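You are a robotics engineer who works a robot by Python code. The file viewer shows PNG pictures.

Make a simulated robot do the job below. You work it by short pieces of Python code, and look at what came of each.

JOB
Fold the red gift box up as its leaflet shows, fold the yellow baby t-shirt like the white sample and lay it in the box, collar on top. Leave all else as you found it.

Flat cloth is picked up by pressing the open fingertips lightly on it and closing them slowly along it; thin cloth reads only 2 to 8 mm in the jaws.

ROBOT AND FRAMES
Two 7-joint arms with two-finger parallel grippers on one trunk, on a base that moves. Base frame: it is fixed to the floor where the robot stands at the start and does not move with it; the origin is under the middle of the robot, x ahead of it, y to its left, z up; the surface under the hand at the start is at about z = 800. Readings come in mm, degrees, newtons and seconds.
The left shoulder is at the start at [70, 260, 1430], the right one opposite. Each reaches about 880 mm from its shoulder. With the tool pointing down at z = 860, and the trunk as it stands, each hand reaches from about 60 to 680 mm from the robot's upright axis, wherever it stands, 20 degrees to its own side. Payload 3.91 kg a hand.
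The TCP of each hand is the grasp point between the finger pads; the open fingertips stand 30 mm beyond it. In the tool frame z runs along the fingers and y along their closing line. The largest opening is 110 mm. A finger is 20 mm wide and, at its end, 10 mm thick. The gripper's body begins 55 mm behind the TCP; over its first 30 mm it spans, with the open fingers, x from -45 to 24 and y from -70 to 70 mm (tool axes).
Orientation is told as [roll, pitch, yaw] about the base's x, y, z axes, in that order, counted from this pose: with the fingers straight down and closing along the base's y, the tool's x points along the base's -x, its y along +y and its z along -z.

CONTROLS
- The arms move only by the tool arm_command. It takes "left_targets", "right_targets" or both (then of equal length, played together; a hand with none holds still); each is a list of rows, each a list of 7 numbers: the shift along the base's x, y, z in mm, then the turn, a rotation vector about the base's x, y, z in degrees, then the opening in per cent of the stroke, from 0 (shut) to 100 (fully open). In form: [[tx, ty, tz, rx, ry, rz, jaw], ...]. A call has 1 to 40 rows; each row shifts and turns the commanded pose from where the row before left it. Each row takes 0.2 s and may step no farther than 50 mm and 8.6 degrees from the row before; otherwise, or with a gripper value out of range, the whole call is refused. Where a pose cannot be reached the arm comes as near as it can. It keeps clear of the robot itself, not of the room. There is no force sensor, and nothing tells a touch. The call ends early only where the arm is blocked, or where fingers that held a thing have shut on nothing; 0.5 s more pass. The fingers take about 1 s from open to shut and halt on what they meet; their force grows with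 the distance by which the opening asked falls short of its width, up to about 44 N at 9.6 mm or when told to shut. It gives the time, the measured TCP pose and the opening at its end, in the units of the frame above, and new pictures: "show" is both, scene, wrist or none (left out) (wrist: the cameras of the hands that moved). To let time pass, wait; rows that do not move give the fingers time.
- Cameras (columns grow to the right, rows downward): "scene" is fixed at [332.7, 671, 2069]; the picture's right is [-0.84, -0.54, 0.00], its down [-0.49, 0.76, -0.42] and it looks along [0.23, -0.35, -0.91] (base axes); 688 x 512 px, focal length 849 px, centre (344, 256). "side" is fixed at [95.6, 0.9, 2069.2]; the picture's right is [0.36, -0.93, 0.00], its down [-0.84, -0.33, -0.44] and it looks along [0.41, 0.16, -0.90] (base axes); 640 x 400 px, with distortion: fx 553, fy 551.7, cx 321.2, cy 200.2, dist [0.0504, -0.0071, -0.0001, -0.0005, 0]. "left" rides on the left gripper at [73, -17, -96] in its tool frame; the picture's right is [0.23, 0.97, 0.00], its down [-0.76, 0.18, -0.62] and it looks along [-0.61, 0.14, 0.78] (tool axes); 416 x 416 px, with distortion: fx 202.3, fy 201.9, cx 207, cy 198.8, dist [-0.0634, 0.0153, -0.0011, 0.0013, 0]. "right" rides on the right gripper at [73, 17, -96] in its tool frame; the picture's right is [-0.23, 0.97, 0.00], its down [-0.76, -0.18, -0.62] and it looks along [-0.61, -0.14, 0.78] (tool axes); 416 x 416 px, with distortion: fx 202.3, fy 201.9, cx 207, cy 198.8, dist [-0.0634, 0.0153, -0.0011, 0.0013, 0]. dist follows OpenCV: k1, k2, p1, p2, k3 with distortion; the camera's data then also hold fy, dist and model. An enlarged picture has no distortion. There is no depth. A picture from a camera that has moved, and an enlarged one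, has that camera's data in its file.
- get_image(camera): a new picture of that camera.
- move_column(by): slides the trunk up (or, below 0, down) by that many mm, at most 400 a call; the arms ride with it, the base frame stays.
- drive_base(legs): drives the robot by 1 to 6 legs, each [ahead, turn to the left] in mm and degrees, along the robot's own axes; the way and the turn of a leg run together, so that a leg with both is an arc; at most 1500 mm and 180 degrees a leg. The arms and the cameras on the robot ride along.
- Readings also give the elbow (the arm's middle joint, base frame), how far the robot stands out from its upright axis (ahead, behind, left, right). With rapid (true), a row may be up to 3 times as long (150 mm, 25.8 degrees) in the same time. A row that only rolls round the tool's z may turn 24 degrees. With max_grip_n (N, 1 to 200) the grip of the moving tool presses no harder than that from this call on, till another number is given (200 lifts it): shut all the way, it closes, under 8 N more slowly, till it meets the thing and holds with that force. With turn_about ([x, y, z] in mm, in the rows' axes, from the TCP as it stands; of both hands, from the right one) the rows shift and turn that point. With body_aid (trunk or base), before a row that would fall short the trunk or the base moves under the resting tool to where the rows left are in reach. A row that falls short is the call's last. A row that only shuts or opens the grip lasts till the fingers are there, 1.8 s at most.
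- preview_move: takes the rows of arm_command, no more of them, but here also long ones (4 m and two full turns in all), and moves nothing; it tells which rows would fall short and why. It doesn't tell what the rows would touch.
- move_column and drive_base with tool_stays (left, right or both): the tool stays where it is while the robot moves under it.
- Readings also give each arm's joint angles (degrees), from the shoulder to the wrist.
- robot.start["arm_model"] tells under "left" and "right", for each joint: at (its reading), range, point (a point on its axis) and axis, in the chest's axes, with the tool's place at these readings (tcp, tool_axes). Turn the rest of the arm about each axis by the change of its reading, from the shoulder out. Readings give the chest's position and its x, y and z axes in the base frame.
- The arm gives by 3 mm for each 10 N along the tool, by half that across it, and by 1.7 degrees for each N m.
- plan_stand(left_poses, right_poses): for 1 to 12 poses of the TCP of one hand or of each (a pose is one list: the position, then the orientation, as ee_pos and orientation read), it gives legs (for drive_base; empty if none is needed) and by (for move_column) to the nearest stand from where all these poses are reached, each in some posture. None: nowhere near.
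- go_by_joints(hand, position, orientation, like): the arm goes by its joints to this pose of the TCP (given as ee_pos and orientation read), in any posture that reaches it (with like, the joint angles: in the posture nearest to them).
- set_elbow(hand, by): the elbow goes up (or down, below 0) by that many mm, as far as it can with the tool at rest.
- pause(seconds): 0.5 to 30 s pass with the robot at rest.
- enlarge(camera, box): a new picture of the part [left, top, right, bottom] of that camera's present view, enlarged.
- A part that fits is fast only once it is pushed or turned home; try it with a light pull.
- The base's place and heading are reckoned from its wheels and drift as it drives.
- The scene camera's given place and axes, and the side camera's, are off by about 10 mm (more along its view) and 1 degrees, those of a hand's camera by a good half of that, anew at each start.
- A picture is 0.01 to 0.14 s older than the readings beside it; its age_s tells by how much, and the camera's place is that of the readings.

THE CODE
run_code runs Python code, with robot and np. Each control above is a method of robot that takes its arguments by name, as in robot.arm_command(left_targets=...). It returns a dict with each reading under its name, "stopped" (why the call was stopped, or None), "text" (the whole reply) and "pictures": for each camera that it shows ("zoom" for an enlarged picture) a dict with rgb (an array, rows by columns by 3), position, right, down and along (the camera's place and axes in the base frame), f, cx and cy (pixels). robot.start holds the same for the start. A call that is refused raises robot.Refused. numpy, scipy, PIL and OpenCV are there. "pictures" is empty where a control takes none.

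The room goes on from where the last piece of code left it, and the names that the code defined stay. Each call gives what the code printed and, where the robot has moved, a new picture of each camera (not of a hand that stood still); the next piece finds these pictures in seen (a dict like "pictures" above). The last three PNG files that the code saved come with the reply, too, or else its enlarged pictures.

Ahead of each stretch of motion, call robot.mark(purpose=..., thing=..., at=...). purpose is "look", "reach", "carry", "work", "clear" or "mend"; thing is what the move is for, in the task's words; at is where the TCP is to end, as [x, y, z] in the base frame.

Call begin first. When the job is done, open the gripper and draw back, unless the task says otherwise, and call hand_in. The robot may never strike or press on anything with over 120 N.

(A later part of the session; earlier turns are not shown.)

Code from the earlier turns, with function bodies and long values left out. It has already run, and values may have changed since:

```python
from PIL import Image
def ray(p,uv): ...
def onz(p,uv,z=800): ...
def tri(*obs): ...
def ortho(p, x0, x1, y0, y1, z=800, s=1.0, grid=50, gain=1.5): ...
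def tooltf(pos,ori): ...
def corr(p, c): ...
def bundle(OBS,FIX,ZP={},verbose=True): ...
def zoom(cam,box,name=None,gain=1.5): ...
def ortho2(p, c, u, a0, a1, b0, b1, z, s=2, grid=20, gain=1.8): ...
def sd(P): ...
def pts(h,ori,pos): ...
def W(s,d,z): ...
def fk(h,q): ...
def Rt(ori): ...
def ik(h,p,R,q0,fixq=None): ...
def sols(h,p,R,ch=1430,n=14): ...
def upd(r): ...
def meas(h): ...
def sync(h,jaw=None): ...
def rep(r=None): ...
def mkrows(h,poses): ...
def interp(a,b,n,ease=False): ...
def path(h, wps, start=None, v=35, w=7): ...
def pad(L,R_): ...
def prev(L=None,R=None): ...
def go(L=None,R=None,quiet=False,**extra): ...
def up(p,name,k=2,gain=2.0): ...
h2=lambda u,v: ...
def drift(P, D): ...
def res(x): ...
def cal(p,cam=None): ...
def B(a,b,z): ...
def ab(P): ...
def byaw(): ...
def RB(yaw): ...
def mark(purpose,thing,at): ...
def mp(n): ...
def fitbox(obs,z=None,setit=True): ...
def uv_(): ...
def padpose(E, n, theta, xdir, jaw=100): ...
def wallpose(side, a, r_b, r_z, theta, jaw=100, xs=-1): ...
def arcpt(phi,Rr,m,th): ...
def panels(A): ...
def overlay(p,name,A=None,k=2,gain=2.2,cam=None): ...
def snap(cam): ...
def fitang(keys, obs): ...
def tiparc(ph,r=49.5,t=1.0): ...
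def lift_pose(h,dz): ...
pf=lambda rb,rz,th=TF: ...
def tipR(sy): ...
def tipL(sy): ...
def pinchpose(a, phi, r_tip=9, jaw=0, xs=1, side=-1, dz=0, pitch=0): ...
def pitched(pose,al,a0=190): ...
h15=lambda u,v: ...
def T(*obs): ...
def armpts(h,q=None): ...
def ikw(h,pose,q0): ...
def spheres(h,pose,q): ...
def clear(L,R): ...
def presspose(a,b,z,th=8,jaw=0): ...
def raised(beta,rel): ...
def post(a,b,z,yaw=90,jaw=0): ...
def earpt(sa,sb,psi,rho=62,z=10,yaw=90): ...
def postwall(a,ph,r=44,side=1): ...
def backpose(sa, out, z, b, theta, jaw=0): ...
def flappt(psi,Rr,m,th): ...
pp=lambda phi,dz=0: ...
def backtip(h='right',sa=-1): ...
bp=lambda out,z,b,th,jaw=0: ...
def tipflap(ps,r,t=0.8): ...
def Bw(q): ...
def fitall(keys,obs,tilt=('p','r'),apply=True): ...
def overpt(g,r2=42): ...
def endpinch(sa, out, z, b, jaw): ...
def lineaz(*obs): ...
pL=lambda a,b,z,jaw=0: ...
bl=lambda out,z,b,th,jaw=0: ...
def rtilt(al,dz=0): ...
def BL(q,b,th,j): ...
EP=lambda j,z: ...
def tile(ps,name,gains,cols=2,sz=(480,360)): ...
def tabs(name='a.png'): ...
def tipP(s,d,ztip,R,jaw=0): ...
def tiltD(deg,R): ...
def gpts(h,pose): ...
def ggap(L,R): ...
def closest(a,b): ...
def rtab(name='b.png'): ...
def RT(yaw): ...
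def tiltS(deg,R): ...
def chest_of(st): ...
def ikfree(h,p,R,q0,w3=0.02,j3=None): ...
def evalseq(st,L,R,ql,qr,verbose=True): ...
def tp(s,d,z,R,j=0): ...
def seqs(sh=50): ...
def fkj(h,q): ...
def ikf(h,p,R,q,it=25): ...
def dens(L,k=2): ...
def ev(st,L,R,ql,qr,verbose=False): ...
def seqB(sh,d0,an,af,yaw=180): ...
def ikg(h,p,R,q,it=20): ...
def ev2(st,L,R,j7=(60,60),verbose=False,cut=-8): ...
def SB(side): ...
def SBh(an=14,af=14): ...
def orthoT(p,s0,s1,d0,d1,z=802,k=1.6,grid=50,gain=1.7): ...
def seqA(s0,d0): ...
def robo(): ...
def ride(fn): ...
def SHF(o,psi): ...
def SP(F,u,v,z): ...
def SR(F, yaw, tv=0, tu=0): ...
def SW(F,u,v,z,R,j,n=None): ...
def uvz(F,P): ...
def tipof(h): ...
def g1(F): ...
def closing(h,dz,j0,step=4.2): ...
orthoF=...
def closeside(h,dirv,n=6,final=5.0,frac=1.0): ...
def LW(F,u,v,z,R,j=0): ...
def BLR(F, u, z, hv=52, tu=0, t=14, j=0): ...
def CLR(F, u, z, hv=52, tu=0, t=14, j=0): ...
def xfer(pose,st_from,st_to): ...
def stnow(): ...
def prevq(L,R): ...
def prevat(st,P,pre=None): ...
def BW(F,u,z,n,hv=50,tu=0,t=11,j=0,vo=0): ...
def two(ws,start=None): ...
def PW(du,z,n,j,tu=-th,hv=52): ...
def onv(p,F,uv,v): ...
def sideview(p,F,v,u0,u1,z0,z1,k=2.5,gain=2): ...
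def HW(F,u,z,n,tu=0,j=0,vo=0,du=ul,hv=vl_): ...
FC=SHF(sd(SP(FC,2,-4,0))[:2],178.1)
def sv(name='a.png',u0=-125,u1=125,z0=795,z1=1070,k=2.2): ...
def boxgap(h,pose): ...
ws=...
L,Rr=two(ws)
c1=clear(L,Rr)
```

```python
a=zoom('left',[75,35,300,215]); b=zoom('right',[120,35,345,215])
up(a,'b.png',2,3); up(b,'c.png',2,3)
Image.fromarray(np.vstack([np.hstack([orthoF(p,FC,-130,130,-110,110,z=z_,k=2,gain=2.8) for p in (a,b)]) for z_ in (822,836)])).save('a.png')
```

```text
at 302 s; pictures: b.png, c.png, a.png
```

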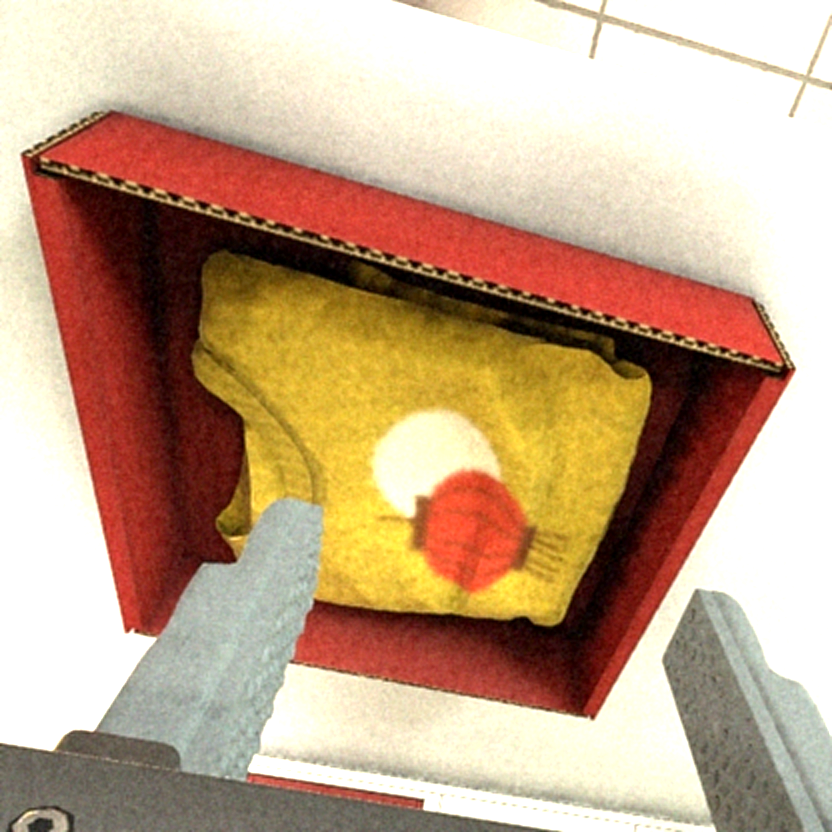

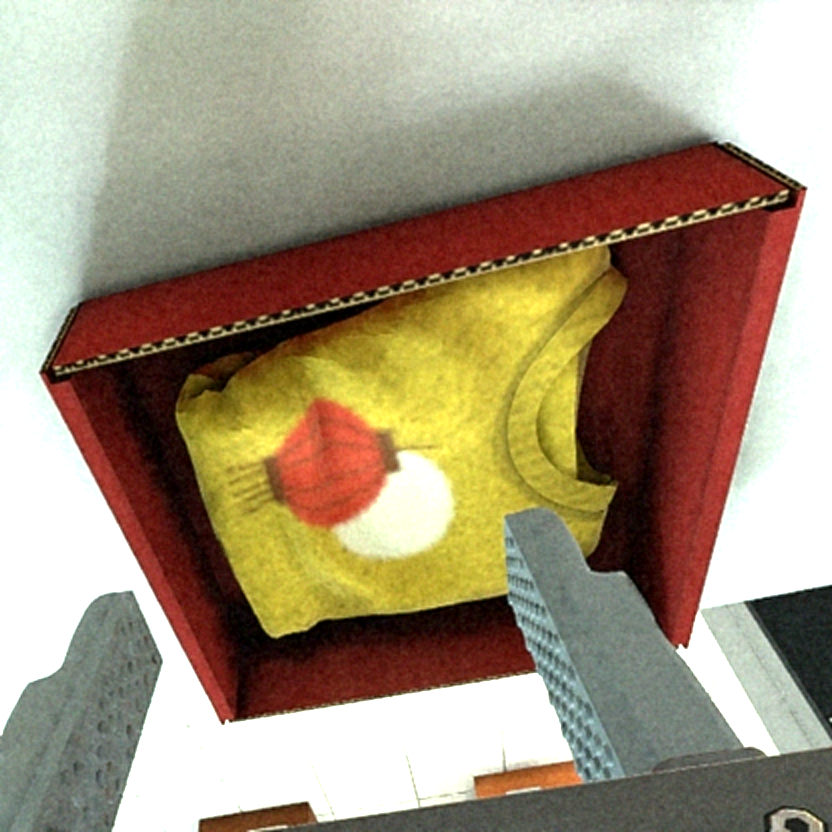

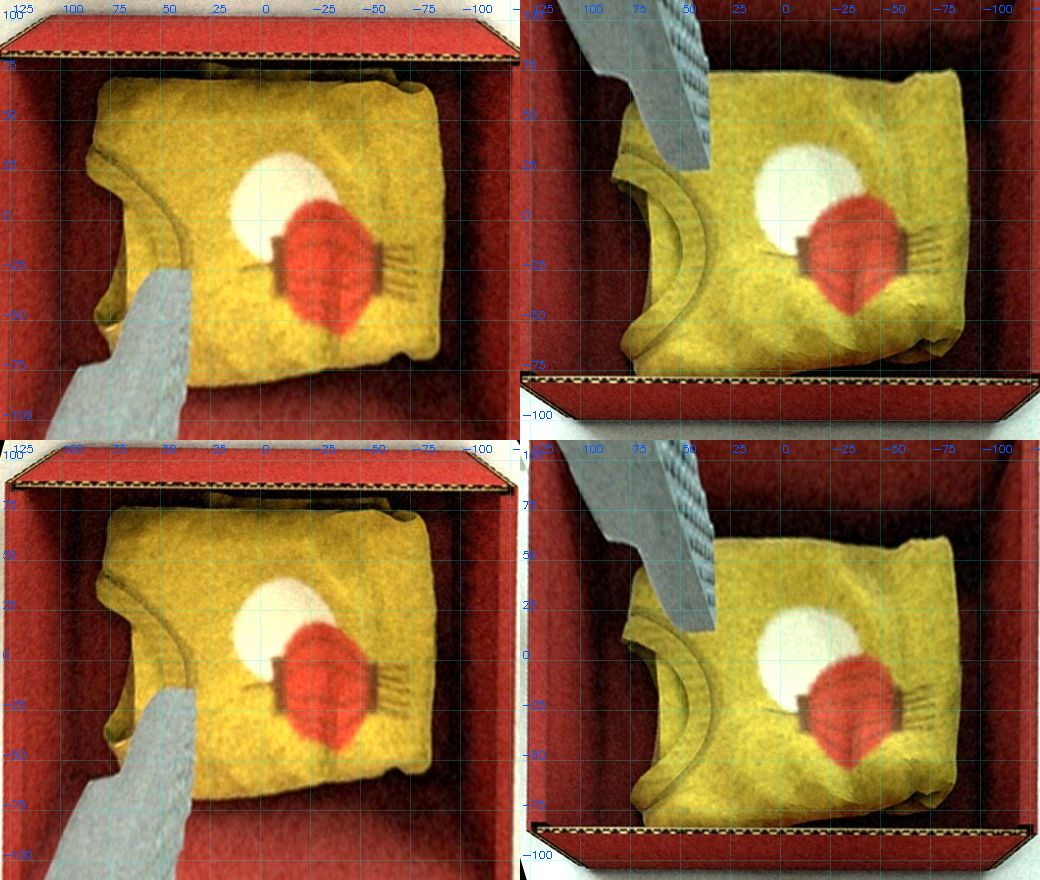

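```python
ps=[zoom('left',[90,70,150,190]),zoom('left',[215,100,285,200]),zoom('right',[265,70,330,200]),zoom('right',[140,110,210,210])]
tile(ps,'a.png',[5,5,5,5],sz=(450,450))
s0=robot.start['pictures']['side']['rgb']; s1=snap('side')['rgb']; c0=robot.start['pictures']['scene']['rgb']; c1_=snap('scene')['rgb']
f=lambda x: np.clip(x*1.5,0,255).astype(np.uint8)
Image.fromarray(np.hstack([f(s0),f(s1)])).save('b.png'); Image.fromarray(np.hstack([f(c0),f(c1_)])).save('c.png')
```

```text
at 302 s; pictures: a.png, b.png, c.png
```

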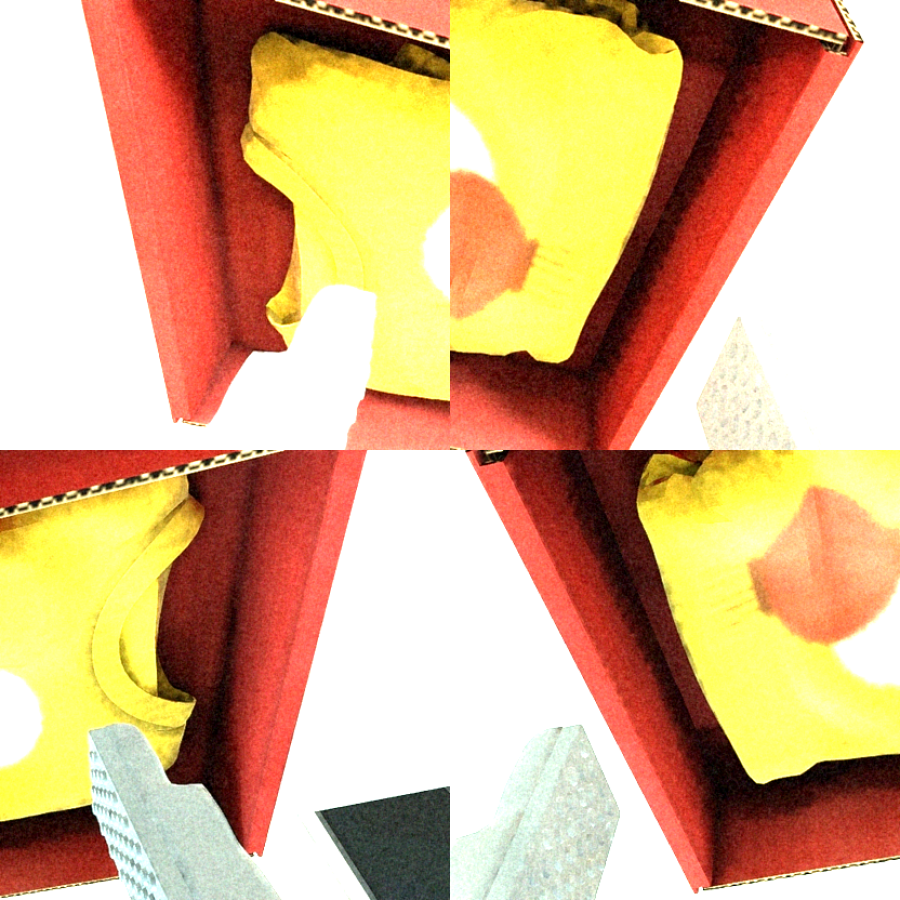

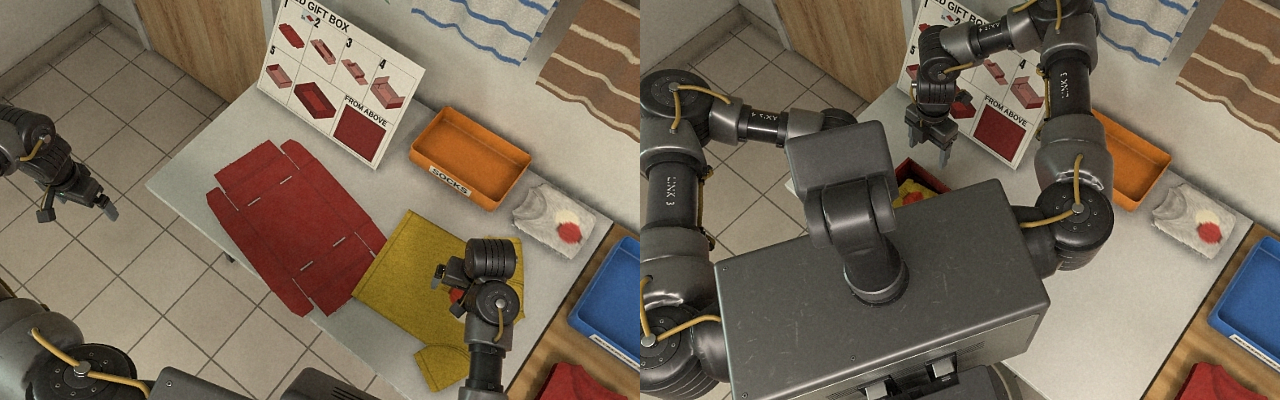

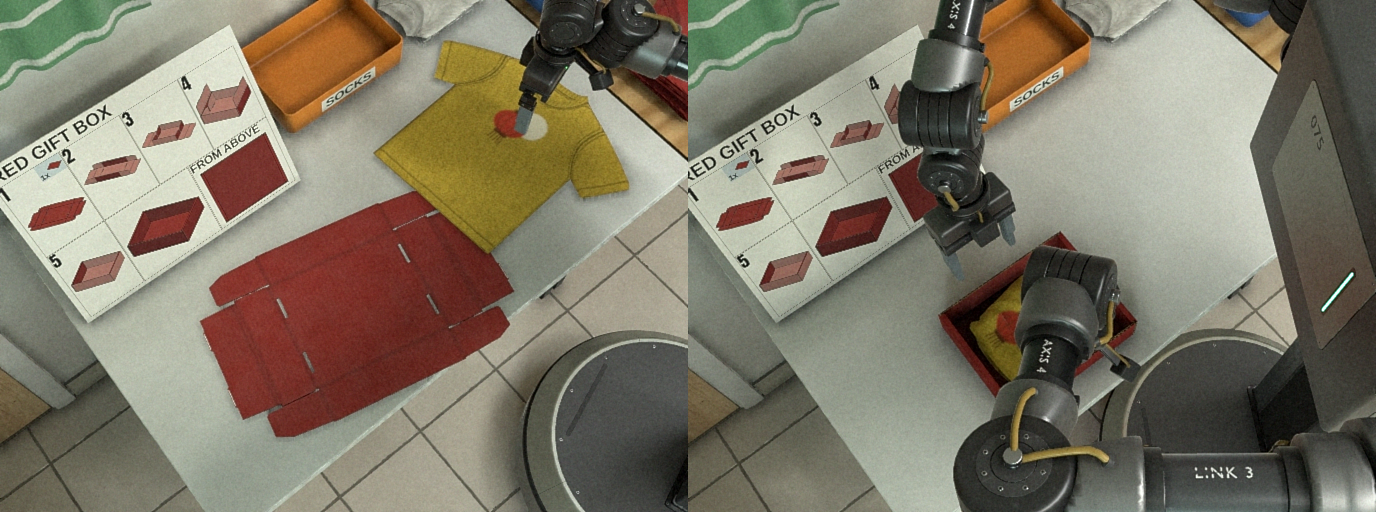

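Request:
hand_in()

```text
Handed in.
```

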